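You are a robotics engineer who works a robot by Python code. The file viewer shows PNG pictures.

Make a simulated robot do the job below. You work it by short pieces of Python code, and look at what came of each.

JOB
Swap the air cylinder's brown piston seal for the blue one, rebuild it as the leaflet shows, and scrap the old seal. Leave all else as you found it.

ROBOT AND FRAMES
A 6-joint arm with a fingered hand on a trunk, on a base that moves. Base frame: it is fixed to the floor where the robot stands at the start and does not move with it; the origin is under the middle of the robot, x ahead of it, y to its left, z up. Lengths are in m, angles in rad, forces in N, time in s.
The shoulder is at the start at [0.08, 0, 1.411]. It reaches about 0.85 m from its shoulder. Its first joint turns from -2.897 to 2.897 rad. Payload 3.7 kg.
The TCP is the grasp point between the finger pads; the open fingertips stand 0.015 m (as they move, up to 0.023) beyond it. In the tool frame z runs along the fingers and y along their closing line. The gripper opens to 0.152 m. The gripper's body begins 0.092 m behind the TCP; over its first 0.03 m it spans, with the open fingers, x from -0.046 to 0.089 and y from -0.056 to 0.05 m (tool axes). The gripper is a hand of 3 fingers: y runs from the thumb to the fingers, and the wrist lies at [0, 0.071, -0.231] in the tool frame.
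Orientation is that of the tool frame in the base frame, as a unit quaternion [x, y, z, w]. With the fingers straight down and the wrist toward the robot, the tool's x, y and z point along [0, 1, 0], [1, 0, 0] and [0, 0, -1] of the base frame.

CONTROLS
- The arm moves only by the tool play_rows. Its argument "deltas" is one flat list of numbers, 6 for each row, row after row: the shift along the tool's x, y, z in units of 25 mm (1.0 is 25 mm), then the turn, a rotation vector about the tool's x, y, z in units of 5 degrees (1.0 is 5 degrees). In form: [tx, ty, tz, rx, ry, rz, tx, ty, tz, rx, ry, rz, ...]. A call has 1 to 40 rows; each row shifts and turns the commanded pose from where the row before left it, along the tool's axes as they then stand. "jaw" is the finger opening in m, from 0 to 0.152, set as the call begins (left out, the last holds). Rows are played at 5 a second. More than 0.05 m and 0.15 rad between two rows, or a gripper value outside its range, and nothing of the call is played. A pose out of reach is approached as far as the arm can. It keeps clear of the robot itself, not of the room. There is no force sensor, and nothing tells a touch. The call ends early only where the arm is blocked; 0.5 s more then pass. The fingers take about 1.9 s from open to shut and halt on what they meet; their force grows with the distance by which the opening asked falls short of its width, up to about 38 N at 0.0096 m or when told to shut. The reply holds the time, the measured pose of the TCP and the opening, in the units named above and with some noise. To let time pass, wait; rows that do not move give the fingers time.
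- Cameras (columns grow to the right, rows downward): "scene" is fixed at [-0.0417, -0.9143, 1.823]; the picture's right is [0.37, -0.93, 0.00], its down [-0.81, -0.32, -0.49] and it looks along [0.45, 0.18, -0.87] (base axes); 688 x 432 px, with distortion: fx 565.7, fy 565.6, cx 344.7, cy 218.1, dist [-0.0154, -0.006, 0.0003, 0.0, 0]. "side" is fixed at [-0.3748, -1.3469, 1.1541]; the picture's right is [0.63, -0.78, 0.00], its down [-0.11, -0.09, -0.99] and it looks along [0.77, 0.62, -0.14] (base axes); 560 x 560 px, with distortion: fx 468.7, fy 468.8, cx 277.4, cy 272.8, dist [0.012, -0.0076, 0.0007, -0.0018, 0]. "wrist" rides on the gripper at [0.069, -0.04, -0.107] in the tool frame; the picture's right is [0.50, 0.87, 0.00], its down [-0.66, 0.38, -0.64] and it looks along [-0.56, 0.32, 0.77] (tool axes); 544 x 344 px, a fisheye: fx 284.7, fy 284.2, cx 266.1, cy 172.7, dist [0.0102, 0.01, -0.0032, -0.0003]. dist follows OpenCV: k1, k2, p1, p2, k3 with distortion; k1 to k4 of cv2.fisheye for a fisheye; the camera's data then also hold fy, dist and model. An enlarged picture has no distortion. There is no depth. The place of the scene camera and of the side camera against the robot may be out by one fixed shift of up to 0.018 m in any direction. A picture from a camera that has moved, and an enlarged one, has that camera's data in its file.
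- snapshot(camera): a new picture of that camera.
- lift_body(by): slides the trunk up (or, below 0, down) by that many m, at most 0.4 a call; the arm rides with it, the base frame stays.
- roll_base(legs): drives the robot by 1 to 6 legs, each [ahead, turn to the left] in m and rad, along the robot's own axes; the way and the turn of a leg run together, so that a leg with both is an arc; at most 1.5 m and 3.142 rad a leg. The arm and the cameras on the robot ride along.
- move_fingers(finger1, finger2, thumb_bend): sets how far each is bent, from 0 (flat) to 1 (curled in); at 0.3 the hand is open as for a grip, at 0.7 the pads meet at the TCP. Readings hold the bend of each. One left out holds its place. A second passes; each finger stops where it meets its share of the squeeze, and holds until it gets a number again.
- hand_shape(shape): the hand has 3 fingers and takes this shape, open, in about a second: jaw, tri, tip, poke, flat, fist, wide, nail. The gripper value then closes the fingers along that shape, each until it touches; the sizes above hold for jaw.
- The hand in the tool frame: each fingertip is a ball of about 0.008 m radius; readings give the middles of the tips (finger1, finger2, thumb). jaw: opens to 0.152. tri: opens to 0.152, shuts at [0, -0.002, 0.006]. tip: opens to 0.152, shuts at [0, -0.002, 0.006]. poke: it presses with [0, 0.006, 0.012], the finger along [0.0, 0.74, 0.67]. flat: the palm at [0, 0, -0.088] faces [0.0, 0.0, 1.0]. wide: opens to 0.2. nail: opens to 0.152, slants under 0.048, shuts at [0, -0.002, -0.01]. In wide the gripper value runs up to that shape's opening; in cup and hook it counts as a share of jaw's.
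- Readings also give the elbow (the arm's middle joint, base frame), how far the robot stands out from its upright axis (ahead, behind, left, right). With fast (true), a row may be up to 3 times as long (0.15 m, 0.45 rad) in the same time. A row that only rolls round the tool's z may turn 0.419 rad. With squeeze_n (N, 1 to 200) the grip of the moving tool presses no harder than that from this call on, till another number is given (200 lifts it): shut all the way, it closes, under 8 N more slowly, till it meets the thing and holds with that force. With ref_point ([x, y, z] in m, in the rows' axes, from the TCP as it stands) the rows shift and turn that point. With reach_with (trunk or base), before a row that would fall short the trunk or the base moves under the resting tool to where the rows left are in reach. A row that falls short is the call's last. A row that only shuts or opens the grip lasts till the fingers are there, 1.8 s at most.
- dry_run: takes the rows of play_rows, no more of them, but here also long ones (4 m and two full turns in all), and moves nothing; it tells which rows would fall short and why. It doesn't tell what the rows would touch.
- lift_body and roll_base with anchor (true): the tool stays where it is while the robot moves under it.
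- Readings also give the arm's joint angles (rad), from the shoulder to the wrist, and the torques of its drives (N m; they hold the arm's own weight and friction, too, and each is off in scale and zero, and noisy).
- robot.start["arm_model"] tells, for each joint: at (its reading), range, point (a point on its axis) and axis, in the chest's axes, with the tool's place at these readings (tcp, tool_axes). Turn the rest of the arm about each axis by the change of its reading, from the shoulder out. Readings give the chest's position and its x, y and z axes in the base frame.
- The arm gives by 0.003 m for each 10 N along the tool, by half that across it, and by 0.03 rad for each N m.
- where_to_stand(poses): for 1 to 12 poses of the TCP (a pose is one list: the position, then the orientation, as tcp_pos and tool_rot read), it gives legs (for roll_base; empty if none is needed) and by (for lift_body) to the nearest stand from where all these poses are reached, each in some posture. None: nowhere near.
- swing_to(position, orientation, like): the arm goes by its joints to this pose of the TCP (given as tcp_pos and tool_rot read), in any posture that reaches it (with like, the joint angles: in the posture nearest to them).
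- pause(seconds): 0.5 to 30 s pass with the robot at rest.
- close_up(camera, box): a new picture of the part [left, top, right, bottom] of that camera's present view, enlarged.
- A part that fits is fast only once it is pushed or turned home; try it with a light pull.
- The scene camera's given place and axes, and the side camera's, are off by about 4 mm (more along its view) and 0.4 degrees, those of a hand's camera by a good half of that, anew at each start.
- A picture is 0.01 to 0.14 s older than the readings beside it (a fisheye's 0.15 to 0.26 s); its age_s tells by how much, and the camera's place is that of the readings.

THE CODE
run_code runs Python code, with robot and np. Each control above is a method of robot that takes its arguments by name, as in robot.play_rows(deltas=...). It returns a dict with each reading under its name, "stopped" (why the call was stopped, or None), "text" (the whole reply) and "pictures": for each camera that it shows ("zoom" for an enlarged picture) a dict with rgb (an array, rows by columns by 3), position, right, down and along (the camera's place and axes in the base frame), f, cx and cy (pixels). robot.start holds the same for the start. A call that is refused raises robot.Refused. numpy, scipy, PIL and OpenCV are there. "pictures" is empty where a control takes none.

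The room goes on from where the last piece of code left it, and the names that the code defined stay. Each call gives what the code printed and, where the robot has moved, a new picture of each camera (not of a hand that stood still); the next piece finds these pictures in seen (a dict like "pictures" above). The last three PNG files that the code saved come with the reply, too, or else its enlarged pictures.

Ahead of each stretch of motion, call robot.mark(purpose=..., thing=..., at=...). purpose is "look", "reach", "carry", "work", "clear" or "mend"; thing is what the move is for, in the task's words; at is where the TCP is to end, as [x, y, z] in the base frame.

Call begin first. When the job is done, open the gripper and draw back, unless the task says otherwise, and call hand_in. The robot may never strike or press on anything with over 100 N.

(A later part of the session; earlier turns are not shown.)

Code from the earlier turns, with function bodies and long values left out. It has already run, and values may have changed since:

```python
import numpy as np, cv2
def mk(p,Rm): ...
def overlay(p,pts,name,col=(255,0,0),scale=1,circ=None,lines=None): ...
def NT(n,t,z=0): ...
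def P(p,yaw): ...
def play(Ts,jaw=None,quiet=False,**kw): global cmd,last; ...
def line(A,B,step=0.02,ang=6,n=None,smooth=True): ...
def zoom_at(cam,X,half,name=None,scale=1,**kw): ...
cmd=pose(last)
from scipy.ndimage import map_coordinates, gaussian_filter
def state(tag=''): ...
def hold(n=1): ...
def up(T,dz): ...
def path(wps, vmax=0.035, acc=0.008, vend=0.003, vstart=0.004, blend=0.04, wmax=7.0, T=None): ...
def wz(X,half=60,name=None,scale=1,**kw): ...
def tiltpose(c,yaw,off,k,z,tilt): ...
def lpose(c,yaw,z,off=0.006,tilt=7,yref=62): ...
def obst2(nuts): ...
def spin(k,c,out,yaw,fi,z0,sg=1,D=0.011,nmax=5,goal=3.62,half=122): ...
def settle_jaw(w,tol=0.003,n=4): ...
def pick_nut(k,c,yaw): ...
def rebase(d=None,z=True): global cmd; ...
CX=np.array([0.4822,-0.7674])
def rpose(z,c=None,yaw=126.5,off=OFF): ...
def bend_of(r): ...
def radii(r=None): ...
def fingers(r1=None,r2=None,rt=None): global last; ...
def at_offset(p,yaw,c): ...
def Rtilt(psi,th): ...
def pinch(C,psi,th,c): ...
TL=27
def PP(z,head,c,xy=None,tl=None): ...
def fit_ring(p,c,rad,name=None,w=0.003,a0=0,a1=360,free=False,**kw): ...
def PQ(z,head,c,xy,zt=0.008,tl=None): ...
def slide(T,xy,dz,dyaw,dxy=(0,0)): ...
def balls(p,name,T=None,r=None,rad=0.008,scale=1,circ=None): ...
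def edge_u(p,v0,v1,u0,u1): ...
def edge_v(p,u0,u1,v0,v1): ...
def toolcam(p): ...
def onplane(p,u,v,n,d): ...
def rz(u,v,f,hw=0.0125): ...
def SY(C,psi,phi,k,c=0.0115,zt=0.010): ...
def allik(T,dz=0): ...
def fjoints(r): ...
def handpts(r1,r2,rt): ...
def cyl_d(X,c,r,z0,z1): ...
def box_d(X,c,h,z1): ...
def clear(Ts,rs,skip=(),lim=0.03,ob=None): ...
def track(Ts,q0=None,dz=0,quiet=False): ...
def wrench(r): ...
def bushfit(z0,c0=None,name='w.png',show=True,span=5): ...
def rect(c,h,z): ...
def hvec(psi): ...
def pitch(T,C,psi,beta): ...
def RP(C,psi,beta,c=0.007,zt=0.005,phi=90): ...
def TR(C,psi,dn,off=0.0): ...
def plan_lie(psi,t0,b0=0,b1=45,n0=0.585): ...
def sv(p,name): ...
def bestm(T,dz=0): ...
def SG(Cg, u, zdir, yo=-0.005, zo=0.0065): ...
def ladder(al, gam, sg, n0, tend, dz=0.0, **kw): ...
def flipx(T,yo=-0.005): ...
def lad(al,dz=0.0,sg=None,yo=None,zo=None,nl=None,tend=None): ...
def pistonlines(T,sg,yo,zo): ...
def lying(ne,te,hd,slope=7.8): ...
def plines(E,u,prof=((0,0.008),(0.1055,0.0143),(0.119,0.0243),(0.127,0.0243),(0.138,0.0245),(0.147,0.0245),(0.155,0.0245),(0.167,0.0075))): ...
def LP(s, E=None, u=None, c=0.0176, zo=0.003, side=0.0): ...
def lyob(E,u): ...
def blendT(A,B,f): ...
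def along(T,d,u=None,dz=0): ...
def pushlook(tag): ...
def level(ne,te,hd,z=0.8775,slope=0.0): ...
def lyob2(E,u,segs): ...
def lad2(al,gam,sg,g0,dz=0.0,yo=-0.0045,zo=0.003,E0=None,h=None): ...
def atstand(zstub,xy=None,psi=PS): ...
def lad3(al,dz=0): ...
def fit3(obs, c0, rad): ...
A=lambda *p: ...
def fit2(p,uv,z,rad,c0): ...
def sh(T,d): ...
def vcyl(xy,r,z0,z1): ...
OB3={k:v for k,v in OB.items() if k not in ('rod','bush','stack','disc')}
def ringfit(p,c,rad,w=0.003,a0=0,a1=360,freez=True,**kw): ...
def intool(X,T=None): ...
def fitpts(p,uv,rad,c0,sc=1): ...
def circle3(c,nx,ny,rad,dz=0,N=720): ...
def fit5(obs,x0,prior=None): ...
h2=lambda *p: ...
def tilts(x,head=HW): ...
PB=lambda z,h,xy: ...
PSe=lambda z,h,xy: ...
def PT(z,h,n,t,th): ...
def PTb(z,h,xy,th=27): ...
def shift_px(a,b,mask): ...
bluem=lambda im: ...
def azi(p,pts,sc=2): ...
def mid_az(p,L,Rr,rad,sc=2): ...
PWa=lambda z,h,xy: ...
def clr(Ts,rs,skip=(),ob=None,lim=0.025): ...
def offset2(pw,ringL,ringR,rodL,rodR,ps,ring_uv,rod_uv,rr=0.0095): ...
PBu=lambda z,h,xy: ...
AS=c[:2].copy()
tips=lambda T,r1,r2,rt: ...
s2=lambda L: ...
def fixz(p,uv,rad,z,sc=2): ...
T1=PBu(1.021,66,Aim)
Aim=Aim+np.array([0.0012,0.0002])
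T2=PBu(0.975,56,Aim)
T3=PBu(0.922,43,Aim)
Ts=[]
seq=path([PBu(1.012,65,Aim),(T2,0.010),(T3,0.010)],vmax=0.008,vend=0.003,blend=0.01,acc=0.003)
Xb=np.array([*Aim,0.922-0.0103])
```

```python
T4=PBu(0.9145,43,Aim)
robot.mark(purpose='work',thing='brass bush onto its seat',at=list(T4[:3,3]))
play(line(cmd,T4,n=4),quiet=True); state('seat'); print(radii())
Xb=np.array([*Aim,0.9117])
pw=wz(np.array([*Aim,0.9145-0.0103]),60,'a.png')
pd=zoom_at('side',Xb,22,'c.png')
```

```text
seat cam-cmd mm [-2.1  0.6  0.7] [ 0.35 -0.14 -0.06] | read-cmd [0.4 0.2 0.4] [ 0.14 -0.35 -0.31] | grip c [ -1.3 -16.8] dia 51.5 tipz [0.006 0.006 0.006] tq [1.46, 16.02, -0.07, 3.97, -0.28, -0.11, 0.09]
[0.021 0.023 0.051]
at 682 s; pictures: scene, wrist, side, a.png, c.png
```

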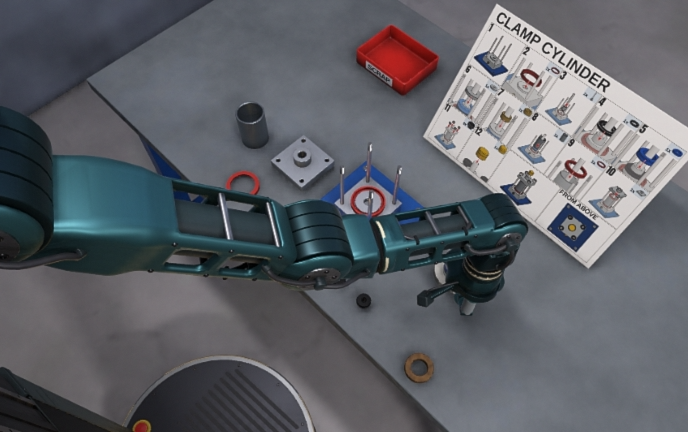

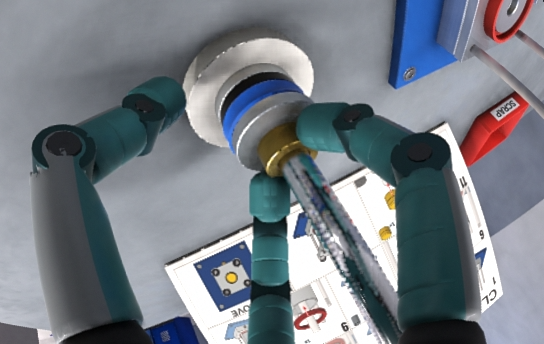

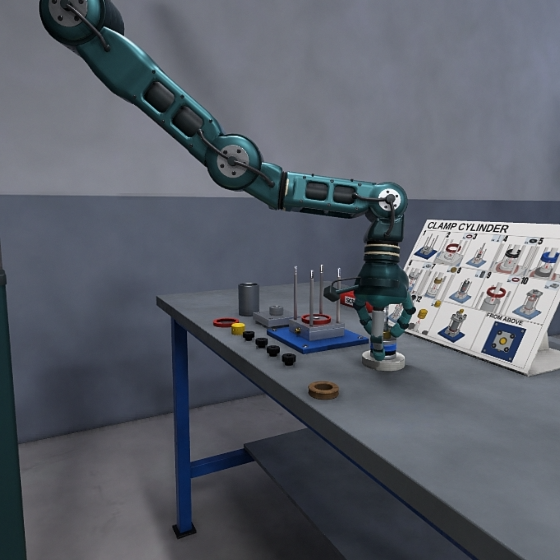

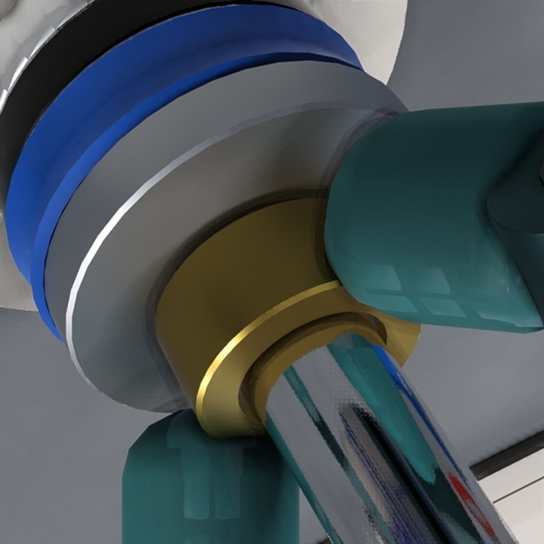

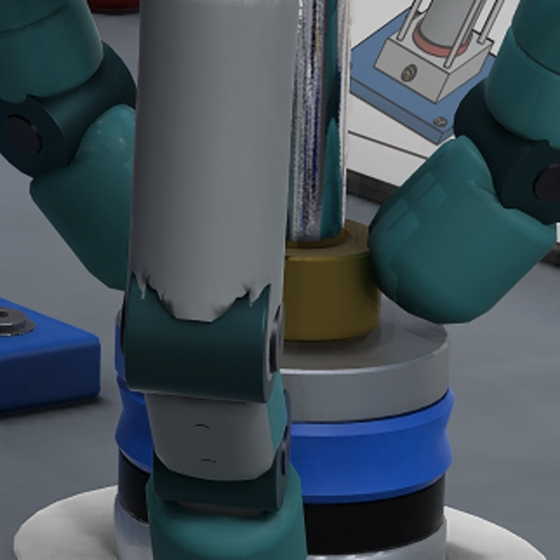

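```python
PA=np.array([0.4224,-0.963])
overlay(pd,None,'c.png',scale=2,circ=[([*PA,0.9046],0.014),([*PA,0.9046],0.0235,(0,255,0)),([*PA,0.918],0.014,(0,255,255))])
overlay(pw,None,'a.png',scale=2)
```

```text
at 682 s; pictures: c.png, a.png
```

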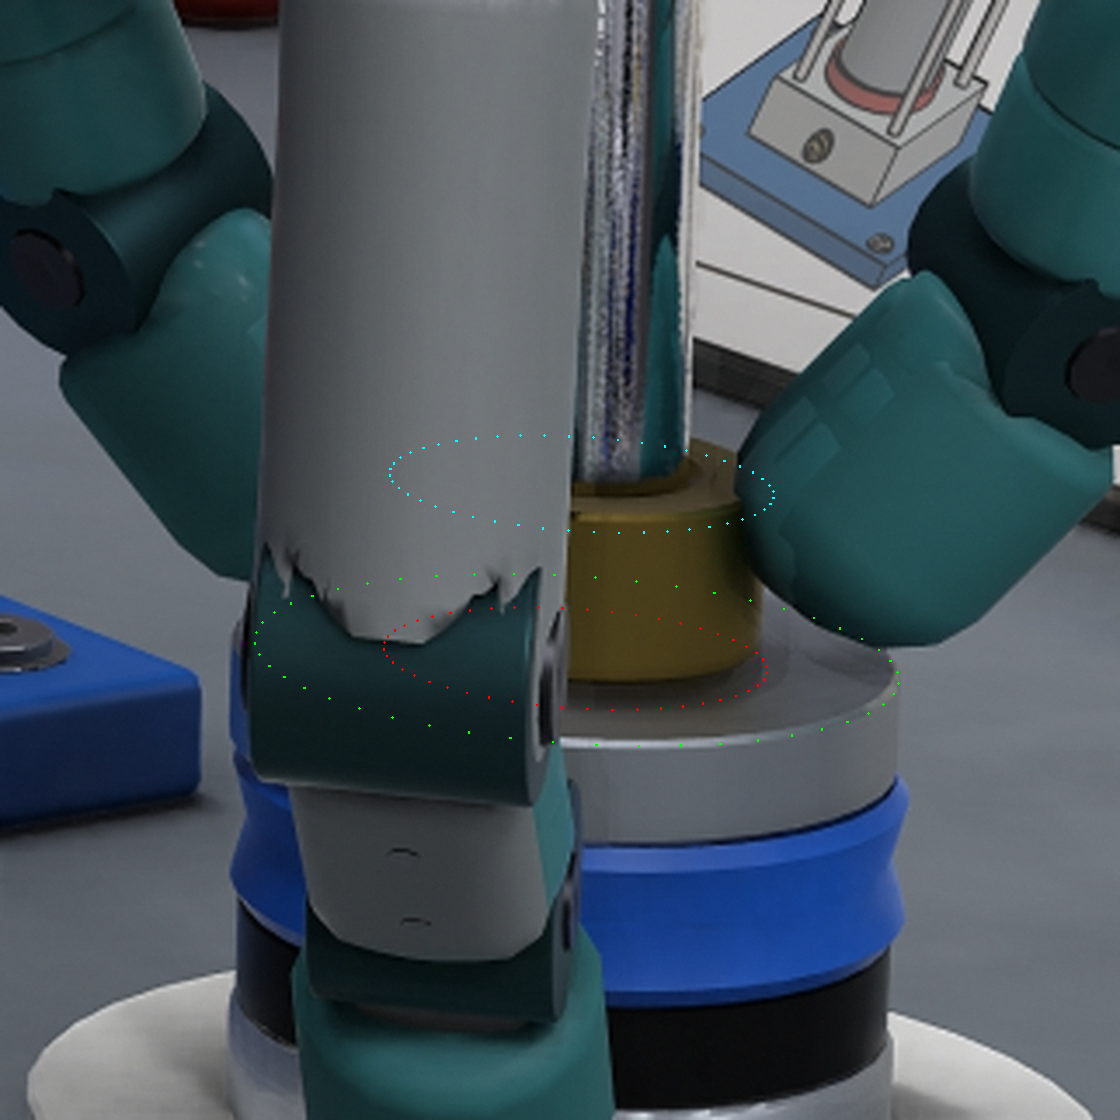

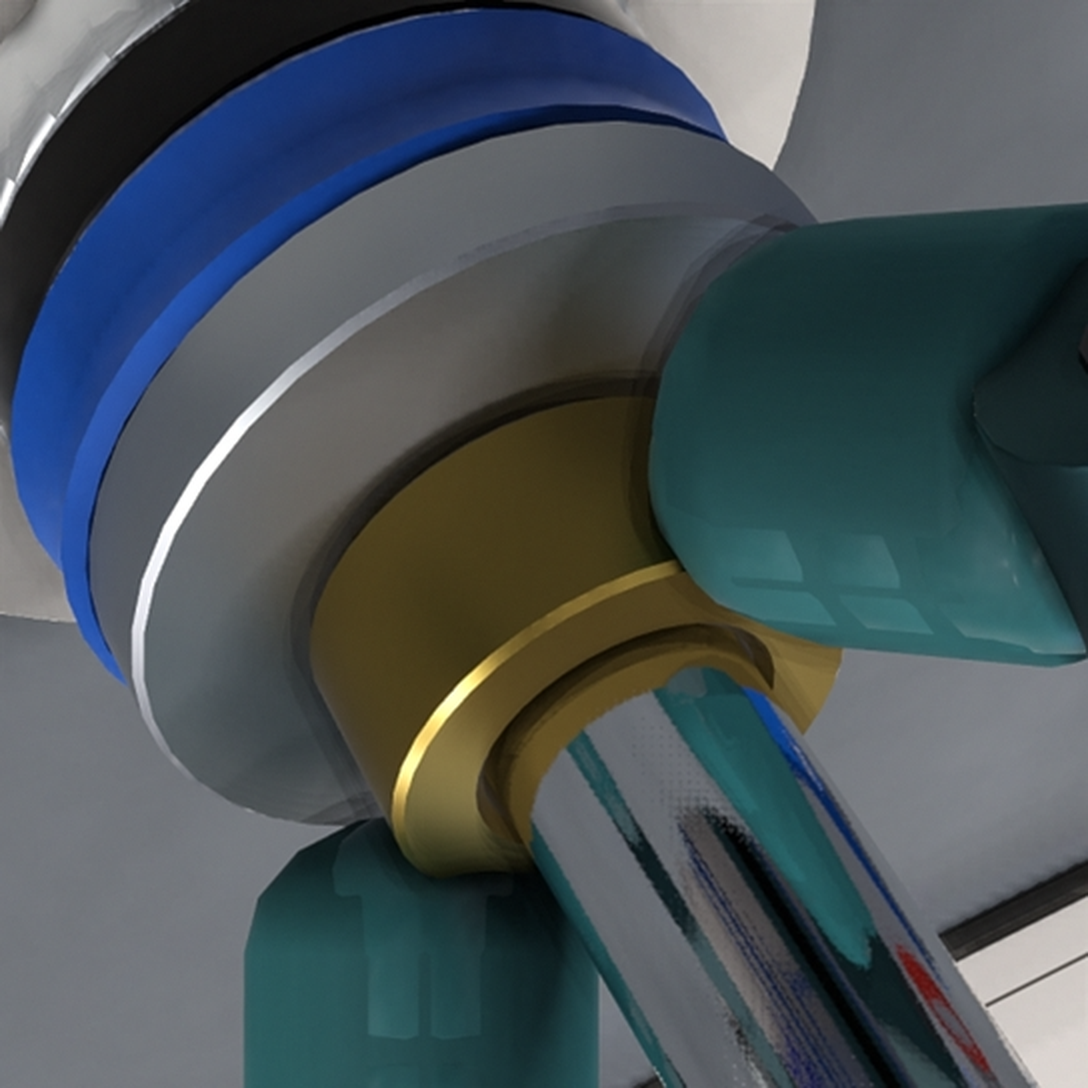

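```python
PPr=lambda z,h=43,xy=None: PQ(z,h,0.0095,Aim if xy is None else xy,zt=0.0065)
T5=PPr(0.9295)
robot.mark(purpose='reach',thing='top face of the brass bush',at=list(T5[:3,3]))
fingers(r1=0.0275,r2=0.0275)
play(path([T5],vmax=0.008,vend=0.003),quiet=True)
pd0=zoom_at('side',Xb,22,'b.png')
fingers(r1=0.0165,r2=0.0172)
state('over')
pw=wz(np.array([*Aim,0.918]),60,'a.png')
pd=zoom_at('side',Xb,22,'c.png')
```

```text
t 683.3 bend [0.59, 0.59, 0.47] radii [0.03  0.029 0.051] z [0.007 0.006 0.006] None
t 685.1 bend [0.65, 0.65, 0.47] radii [0.018 0.018 0.051] z [0.006 0.005 0.006] None
over cam-cmd mm [-1.4  1.1 -2.2] [ 0.26 -0.17  0.05] | read-cmd [-1.4  0.  -2.1] [ 0.28 -0.11  0.  ] | grip c [  0.5 -18.9] dia 47.4 tipz [0.006 0.005 0.006] tq [0.59, 17.65, -0.24, 4.65, -0.18, -0.15, 0.05]
at 685 s; pictures: scene, wrist, side, b.png, a.png, c.png
```

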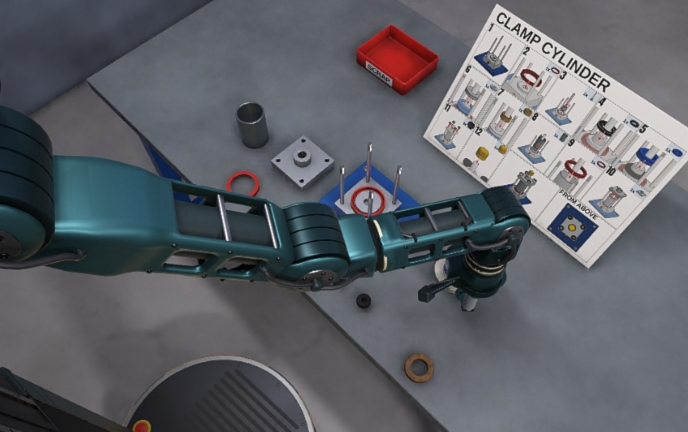

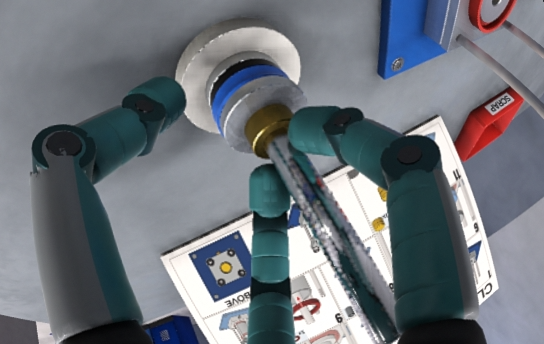

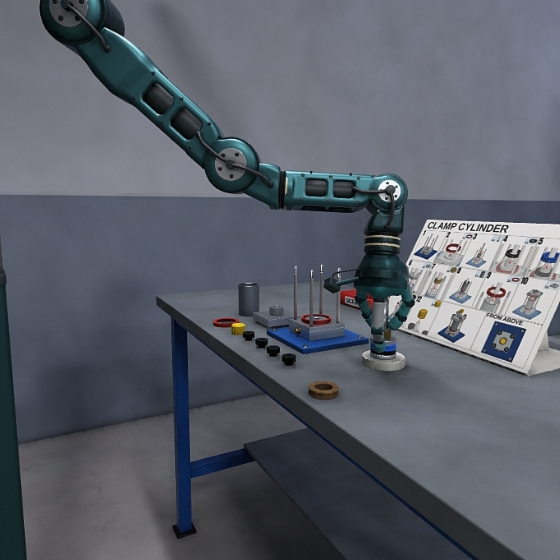

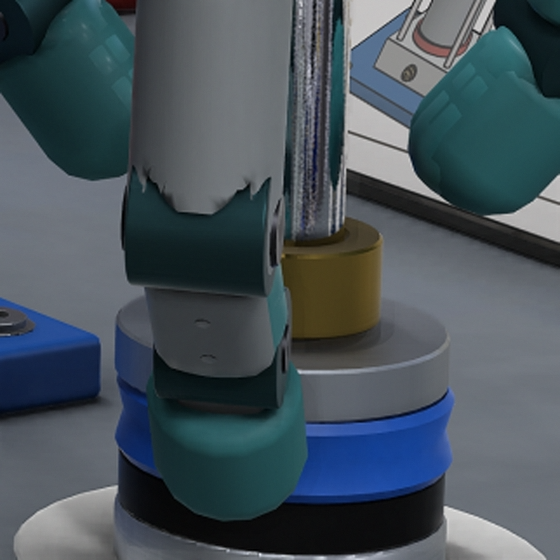

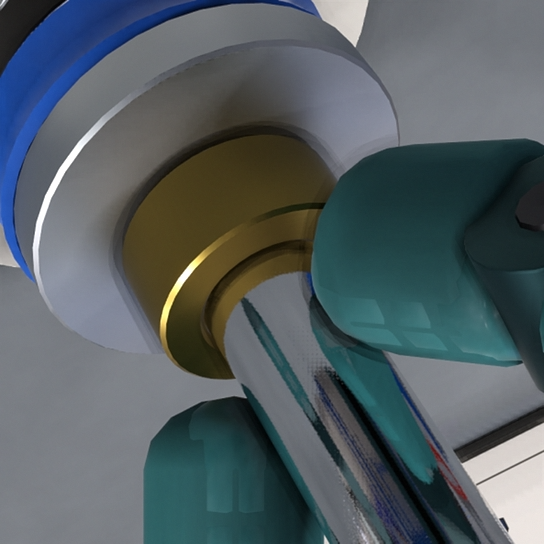

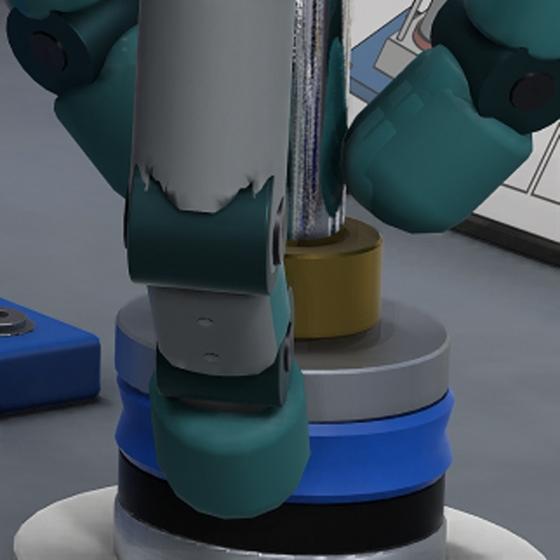

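```python
T6=PPr(0.916)
robot.mark(purpose='work',thing='press the brass bush home',at=list(T6[:3,3]))
play(line(cmd,T6,n=6),quiet=True); state('press'); print(radii())
pw=wz(np.array([*Aim,0.908]),60,'a.png')
pd=zoom_at('side',Xb,22,'c.png')
```

```text
press cam-cmd mm [-1.3  0.6  6.4] [ 0.04 -0.72 -0.05] | read-cmd [-0.5 -0.2  6. ] [ 0.06 -0.8  -0.01] | grip c [ -0.1 -18.7] dia 47.9 tipz [0.007 0.007 0.006] tq [0.42, 11.19, -0.34, 1.47, -0.39, 0.14, 0.31]
[0.018 0.019 0.051]
at 687 s; pictures: scene, wrist, side, a.png, c.png
```

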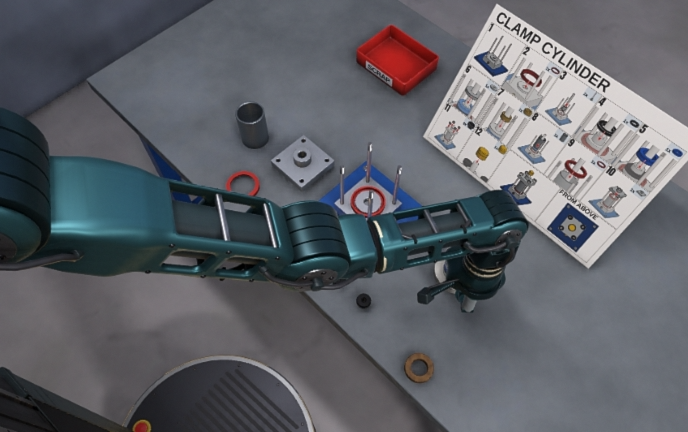

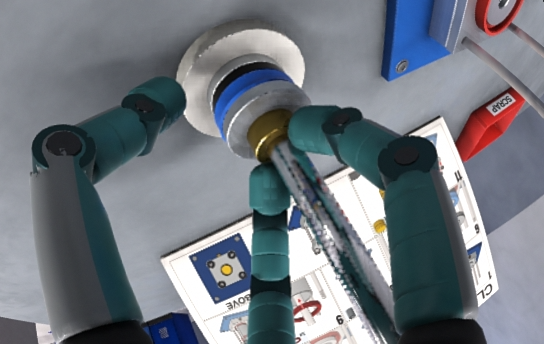

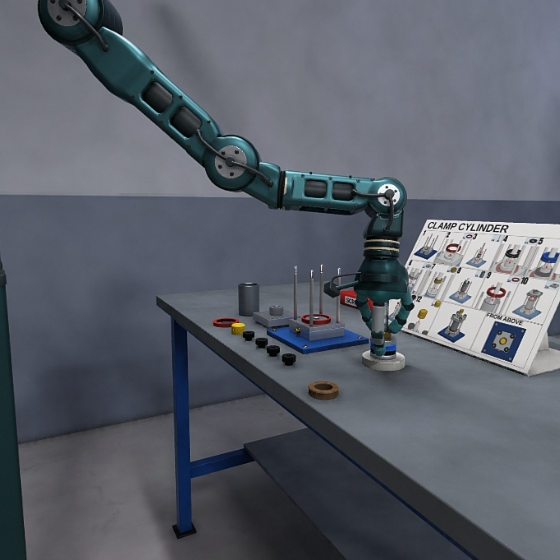

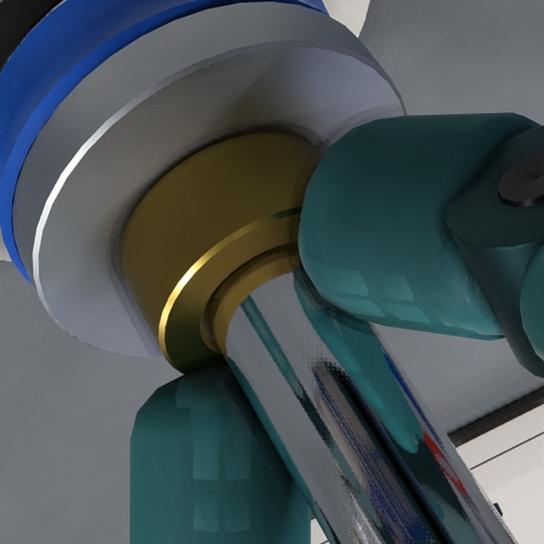

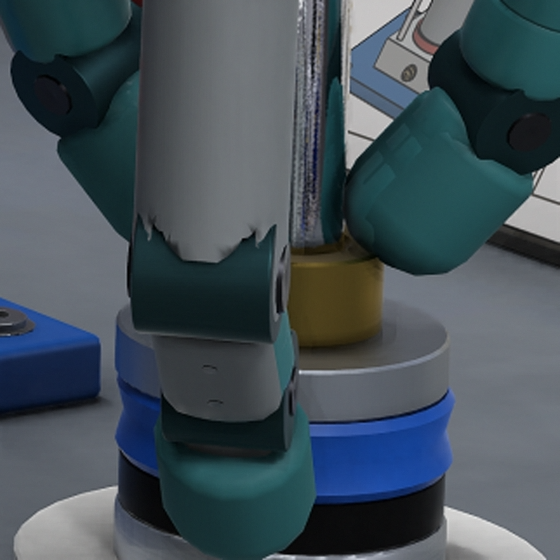

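```python
pd15=pd
T7=PPr(0.9105)
play(line(cmd,T7,n=3),quiet=True); state('press2'); print(radii())
pd25=zoom_at('side',Xb,22,'c.png')
def vedge(p,x0,x1,y0,y1,ch=0):
    g=gaussian_filter(p['rgb'].astype(float),(0.7,0.7,0)); v=(g[y0:y1,x0:x1,0]-g[y0:y1,x0:x1,2]).mean(1); dv=np.gradient(v); i=int(np.argmin(dv)); w=np.clip(-dv[i-3:i+4],0,None); return y0+i-3+(w*np.arange(7)).sum()/w.sum()
for nm_,q in (('free',pd0),('15',pd15),('25',pd25)): print(nm_,round(vedge(q,318,340,325,362),2))
```

```text
press2 cam-cmd mm [-0.7 -1.   9.5] [ 0.04 -1.05  0.07] | read-cmd [0.1 0.3 9.2] [ 0.1  -1.13  0.07] | grip c [  1.  -18.2] dia 48.9 tipz [0.006 0.006 0.006] tq [1.6, 6.88, -0.04, 1.05, -1.1, 0.01, 0.47]
[0.02  0.019 0.051]
free 336.89
15 344.94
25 345.86
at 688 s; pictures: scene, wrist, side, c.png
```

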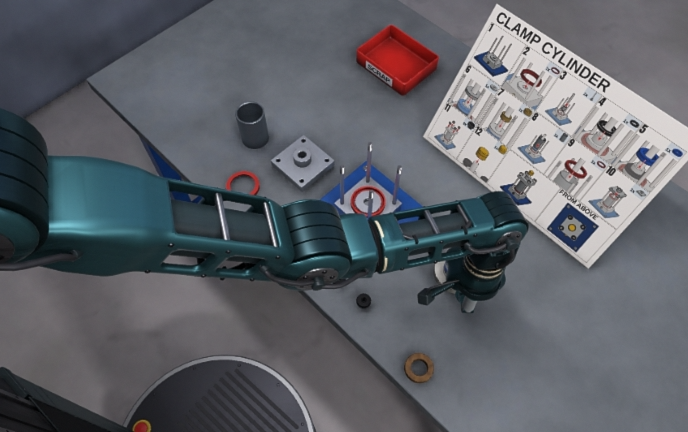

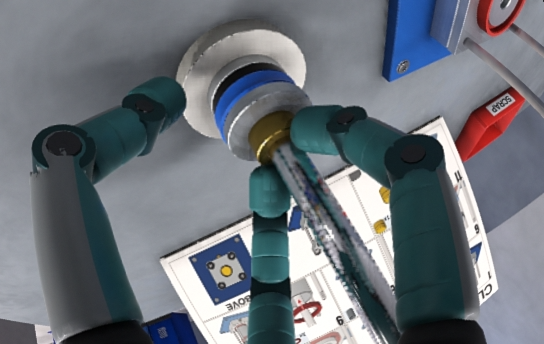

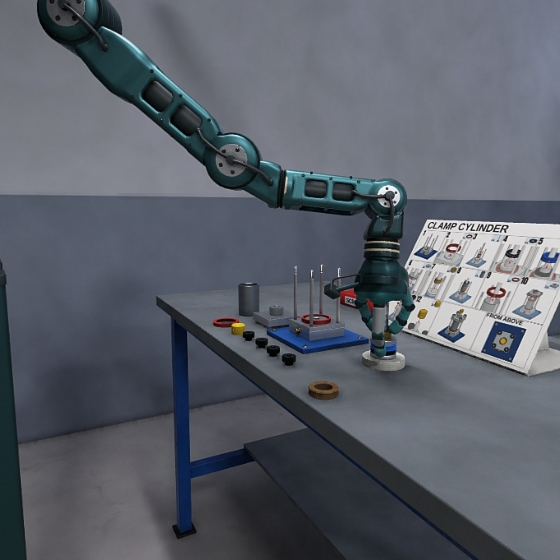

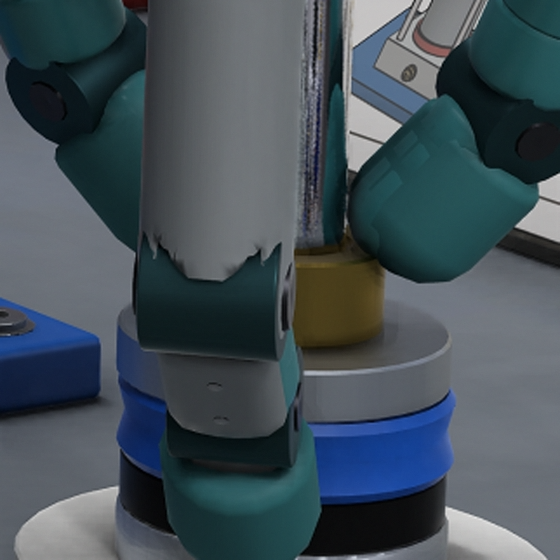

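```python
T8=PPr(0.9255)
play(line(cmd,T8,n=4),quiet=True); state('unload'); print(radii())
pdu=zoom_at('side',Xb,22,'c.png')
print(round(vedge(pdu,318,340,325,362),2))
```

```text
unload cam-cmd mm [ 0.4 -0.1 -0.8] [ 0.3  -0.17 -0.07] | read-cmd [ 1.4  0.1 -0.1] [ 0.31 -0.26 -0.01] | grip c [  0.6 -18.6] dia 48.1 tipz [0.006 0.005 0.006] tq [0.6, 17.83, -0.13, 5.15, -0.22, -0.09, 0.17]
[0.019 0.018 0.051]
345.05
at 689 s; pictures: scene, wrist, side, c.png
```

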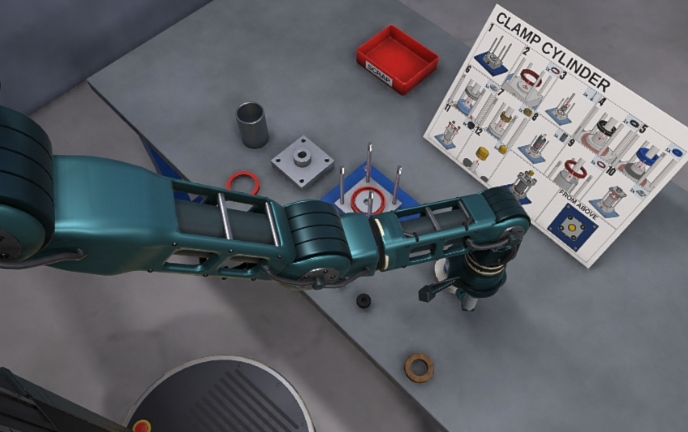

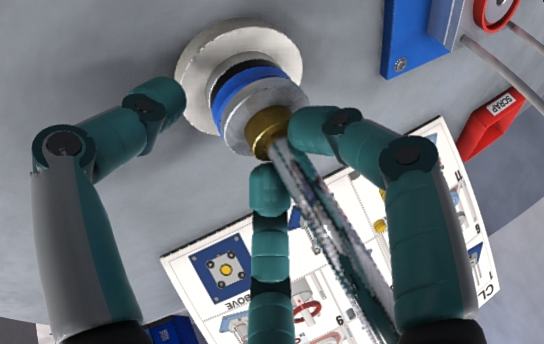

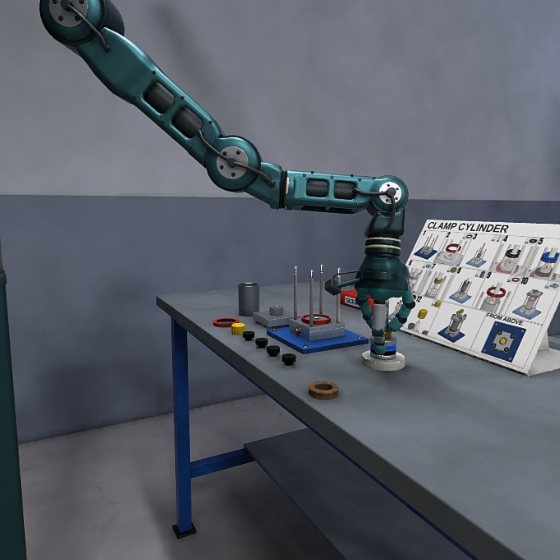

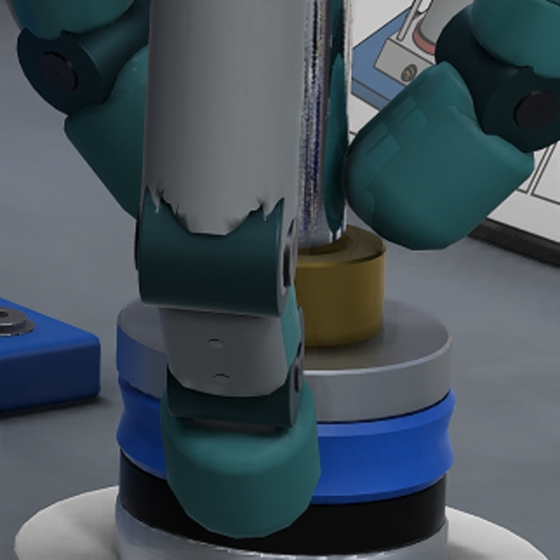

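```python
T9=PBu(0.9135,43,Aim+np.array([-0.0005,0.0005]))
robot.mark(purpose='work',thing='light pull on the brass bush',at=list(up(T9,0.005)[:3,3]))
fingers(r1=0.0275,r2=0.0275)
play(path([T9],vmax=0.006,vend=0.003),quiet=True)
fingers(r1=0.0185,r2=0.0190)
state('pinch')
q0=zoom_at('side',Xb-[0,0,0.02],32,'b.png')
play(line(cmd,up(T9,0.0075),n=4),quiet=True); state('pull'); print(radii())
q1=zoom_at('side',Xb-[0,0,0.02],32,'c.png')
```

```text
t 689.8 bend [0.59, 0.59, 0.47] radii [0.03  0.03  0.051] z [0.007 0.006 0.006] None
t 692.0 bend [0.62, 0.62, 0.47] radii [0.022 0.023 0.051] z [0.006 0.007 0.006] None
pinch cam-cmd mm [1.1 1.1 0.1] [ 0.23 -0.3  -0.06] | read-cmd [1.3 0.1 1.9] [ 0.24 -0.35 -0.03] | grip c [ -0.4 -16.6] dia 51.9 tipz [0.006 0.007 0.006] tq [0.87, 15.37, -0.29, 3.21, -0.33, -0.67, -0.04]
pull cam-cmd mm [-0.4 -0.   0.1] [ 0.26 -0.28  0.04] | read-cmd [-1.4  0.3 -2.5] [ 0.17 -0.03  0.05] | grip c [ -0.2 -16. ] dia 53.2 tipz [0.006 0.007 0.006] tq [1.03, 20.47, -0.06, 5.33, 0.07, -0.04, 0.15]
[0.023 0.024 0.051]
at 694 s; pictures: scene, wrist, side, b.png, c.png
```

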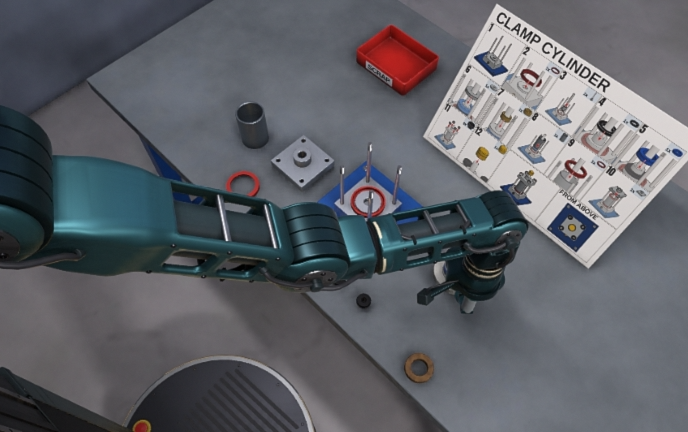

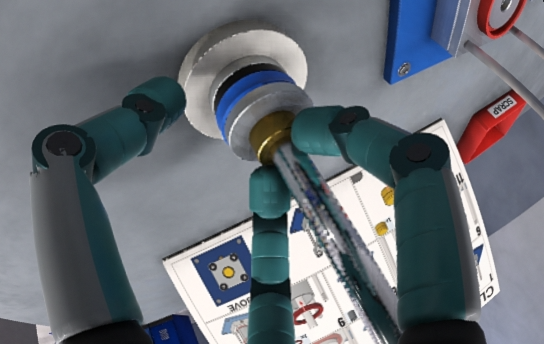

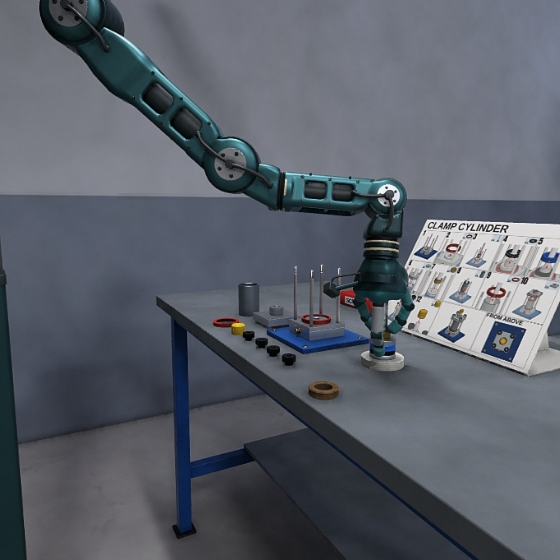

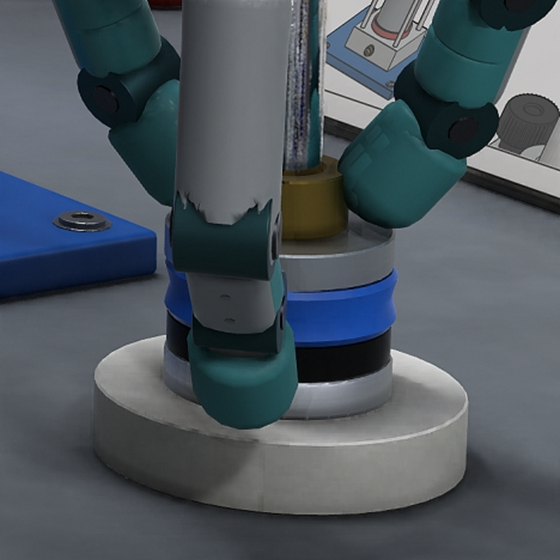

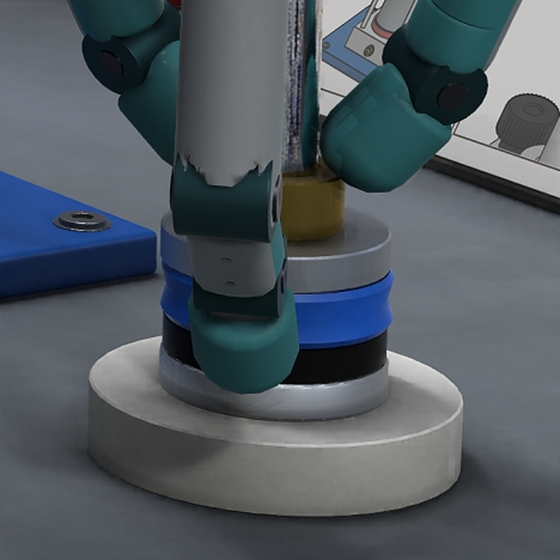

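```python
print(robot.snapshot(camera='wrist')['text'][:600])
for z in (1.07,1.12,1.154,1.165,1.175):
    print(z,[ (y,round(bestm(P([*CX,z],y))[0],3)) for y in (100,115,126.5,140)], [ (y,round(bestm(P([*NT(0.748,-0.60,0)[:2],z],y))[0],3)) for y in (100,115,126.5)])
print(TL)
```

```text
taken
1.07 [(100, np.float64(0.198)), (115, np.float64(0.292)), (126.5, np.float64(0.301)), (140, np.float64(0.097))] [(100, np.float64(0.288)), (115, np.float64(0.314)), (126.5, np.float64(0.139))]
1.12 [(100, np.float64(0.075)), (115, np.float64(0.154)), (126.5, np.float64(0.2)), (140, np.float64(0.064))] [(100, np.float64(0.156)), (115, np.float64(0.22)), (126.5, np.float64(0.102))]
1.154 [(100, np.float64(-0.002)), (115, np.float64(0.066)), (126.5, np.float64(0.104)), (140, np.float64(0.042))] [(100, np.float64(0.072)), (115, np.float64(0.126)), (126.5, np.float64(0.077))]
1.165 [(100, np.float64(-0.025)), (115, np.float64(0.039)), (126.5, np.float64(0.074)), (140, np.float64(0.034))] [(100, np.float64(0.046)), (115, np.float64(0.097)), (126.5, np.float64(0.069))]
1.175 [(100, np.float64(-0.046)), (115, np.float64(0.015)), (126.5, np.float64(0.048)), (140, np.float64(0.028))] [(100, np.float64(0.023)), (115, np.float64(0.071)), (126.5, np.float64(0.062))]
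27
at 694 s; pictures: none, as the robot has not moved
```

```python
PA=np.array([0.422,-0.9625])
def around(z,head_base,tl,c,xy):
    Rm=Rtilt(head_base,tl); return mk(np.array([xy[0],xy[1],z])-Rm@np.array([0,c,0.0]),Rm)
G=P([*PA,1.009],100)
wps=[around(0.945,24,27,0.010,PA),around(0.985,55,18,0.004,PA),around(1.006,88,5,0.001,PA),G]
Ts=path(wps,vmax=0.02,vend=0.003,blend=0.02,wmax=8)
print(track(Ts))
ob=dict(OB3); ob['rod']=vcyl(PA,0.008,0.87,1.0235)
print(clr(Ts,(0.033,0.033,0.033),skip=('pbush','bush'),ob=ob))
print(clr(Ts[:4],(0.025,0.025,0.045),skip=('pbush','bush'),ob=ob))
print(np.round(cmd,3)); print(np.round(Ts[0],3))
```

```text
rows 13 min margin 0.40 @2 max jump 0.12 min |q6| 1.36 end q [ 0.409  0.546  0.     1.38  -0.41  -1.356 -2.521]
0.40410989956947585
washer 6.3@0(ft.2)  rod 8.0@0(palm)  seal 9.4@0(ft.2)  low 18.9@0(ft.2)
0.006275554798231223
rod 5.9@0(f2.2)  washer 14.5@0(f1.2)  seal 16.1@0(ft.2)  low 22.0@0(ft.2)
0.005863020752236648
[[-0.334  0.84   0.428  0.409]
 [ 0.943  0.297  0.152 -0.967]
 [-0.     0.454 -0.891  0.921]
 [ 0.     0.     0.     1.   ]]
[[-0.363  0.83   0.423  0.411]
 [ 0.932  0.323  0.165 -0.967]
 [ 0.     0.454 -0.891  0.929]
 [ 0.     0.     0.     1.   ]]
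at 694 s; pictures: none, as the robot has not moved
```

```python
robot.mark(purpose='reach',thing='piston rod',at=list(G[:3,3]))
play(Ts,jaw=0.054,quiet=True); state('rod top'); print(radii())
pw=wz([*PA,1.015],50,'a.png',circ=[([*PA,1.0235],0.006),([*PA,1.0215],0.008)])
pd=zoom_at('side',[*PA,1.015],30); balls(pd,'c.png',circ=[([*PA,1.0215],0.008)])
pe=zoom_at('side',[*PA,0.89],30,'b.png',circ=[([*PA,0.9046],0.024),([*PA,0.918],0.014)])
```

```text
rod top cam-cmd mm [-2.4  1.8 -1.4] [-0.06 -0.02 -0.02] | read-cmd [-0.4  0.9 -0.6] [-0.11 -0.01 -0.13] | grip c [-0.3 -0. ] dia 54.2 tipz [0.006 0.006 0.006] tq [1.1, 16.15, -0.3, 5.0, -0.42, 0.58, 0.19]
[0.035 0.035 0.035]
at 697 s; pictures: scene, wrist, side, a.png, c.png, b.png
```

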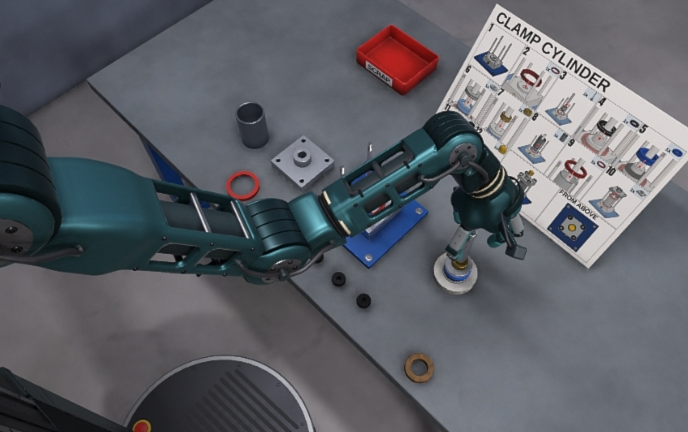

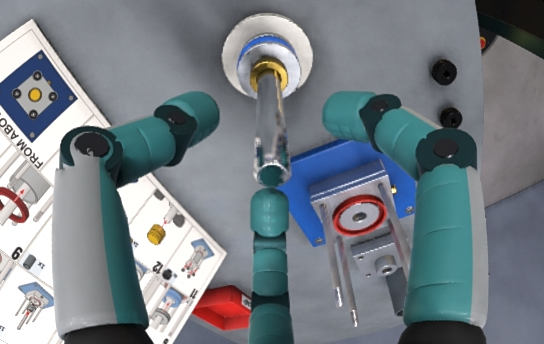

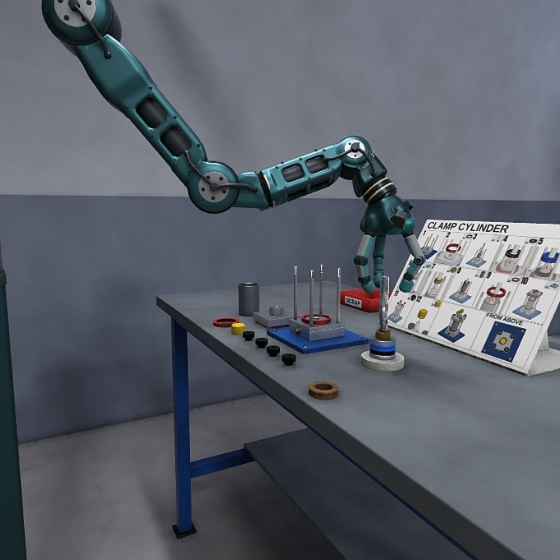

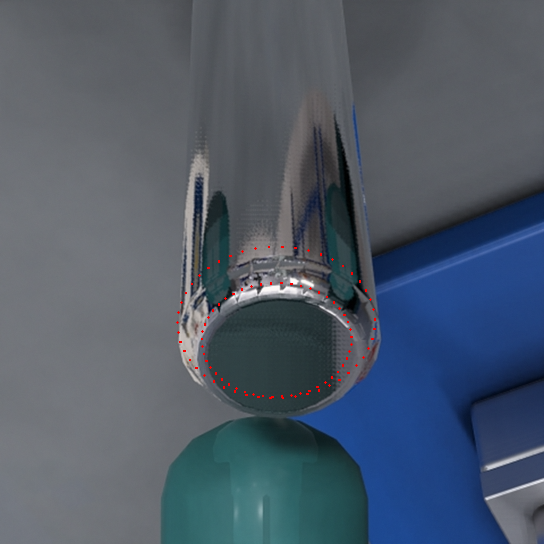

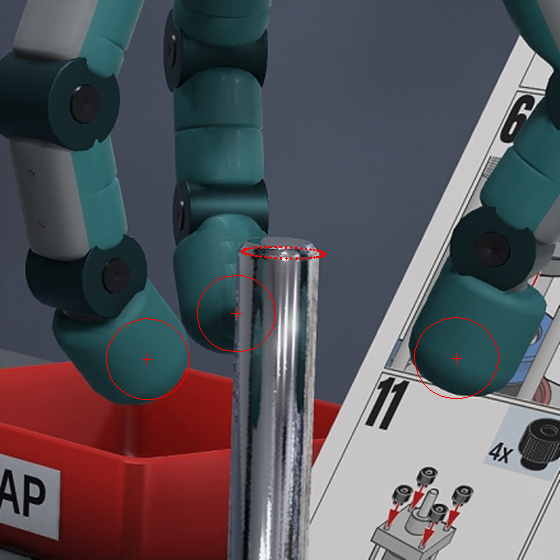

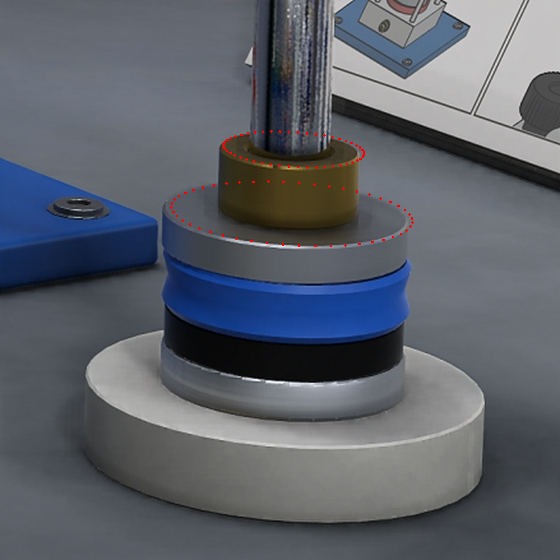

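```python
play(hold(1),jaw=0,squeeze_n=34,quiet=True); play(hold(1),quiet=True); state('grip'); print(radii())
L1=up(G,0.030)
robot.mark(purpose='carry',thing='piston',at=list(L1[:3,3]))
play(path([L1],vmax=0.008,vstart=0.002,vend=0.006),quiet=True); state('lift'); print(radii())
pe=zoom_at('side',[*PA,0.965],70,'b.png',circ=[([*PA,0.9046+0.03],0.024),([*PA,0.8565+0.03],0.0078)])
pw=wz([*PA,1.00],90,'a.png',circ=[([*PA,0.9046+0.03],0.024),([*PA,0.918+0.03],0.014),([*PA,1.0235+0.03],0.006)])
```

```text
grip cam-cmd mm [-2.9  0.3 -2.4] [ 0.04  0.04 -0.24] | read-cmd [-1.1 -0.8 -1.1] [ 0.11  0.01 -0.36] | grip c [ 1.9 -1. ] dia 8.9 tipz [0.004 0.006 0.005] tq [1.12, 18.2, -0.4, 5.73, -0.53, 0.77, 0.02]
[0.014 0.01  0.013]
lift cam-cmd mm [-2.  -1.  -1.4] [-0.03  0.09 -0.33] | read-cmd [-0.8  0.3 -1. ] [ 0.    0.   -0.36] | grip c [ 1.9 -0.9] dia 9.0 tipz [0.004 0.005 0.005] tq [0.84, 19.19, -0.29, 6.04, -0.53, 0.8, 0.12]
[0.014 0.01  0.013]
at 701 s; pictures: scene, wrist, side, b.png, a.png
```

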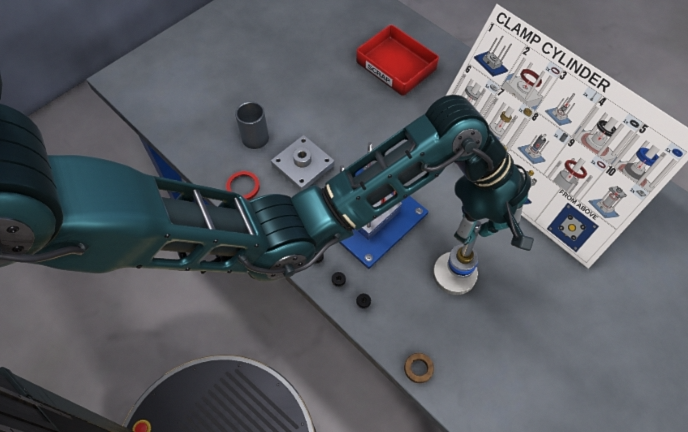

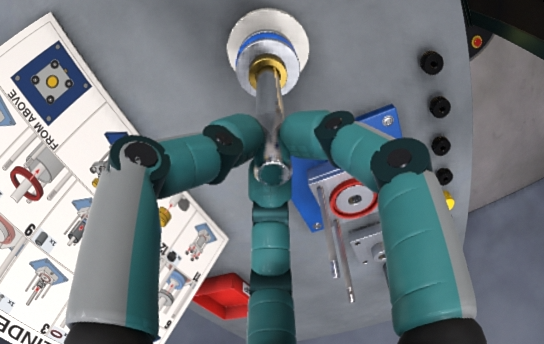

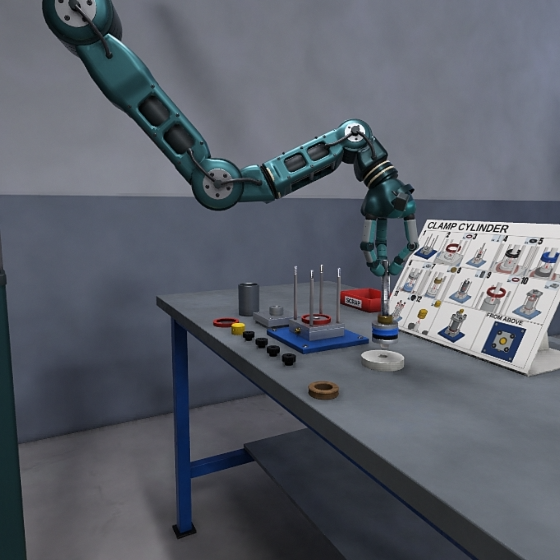

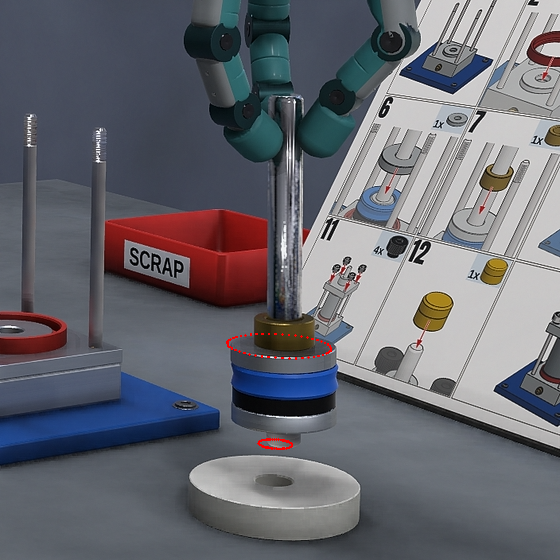

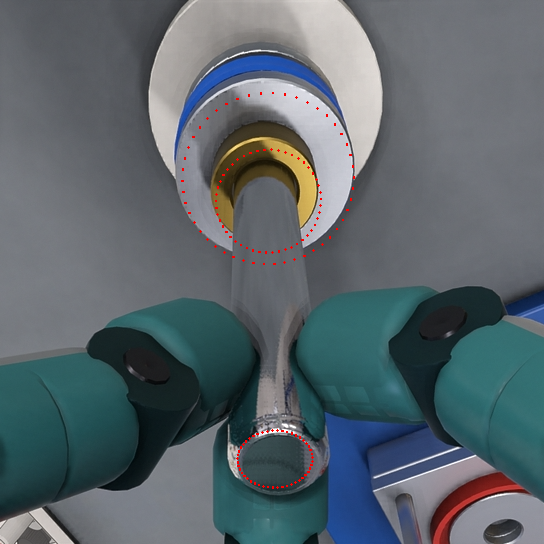

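```python
pw1=wz([*PA,0.935],35,'a.png',scale=2)
pw2=wz([*PA,1.0535],30,'b.png',scale=2)
ps1=zoom_at('side',[*PA,0.905],24,'c.png',scale=2)
```

```text
at 701 s; pictures: a.png, b.png, c.png
```

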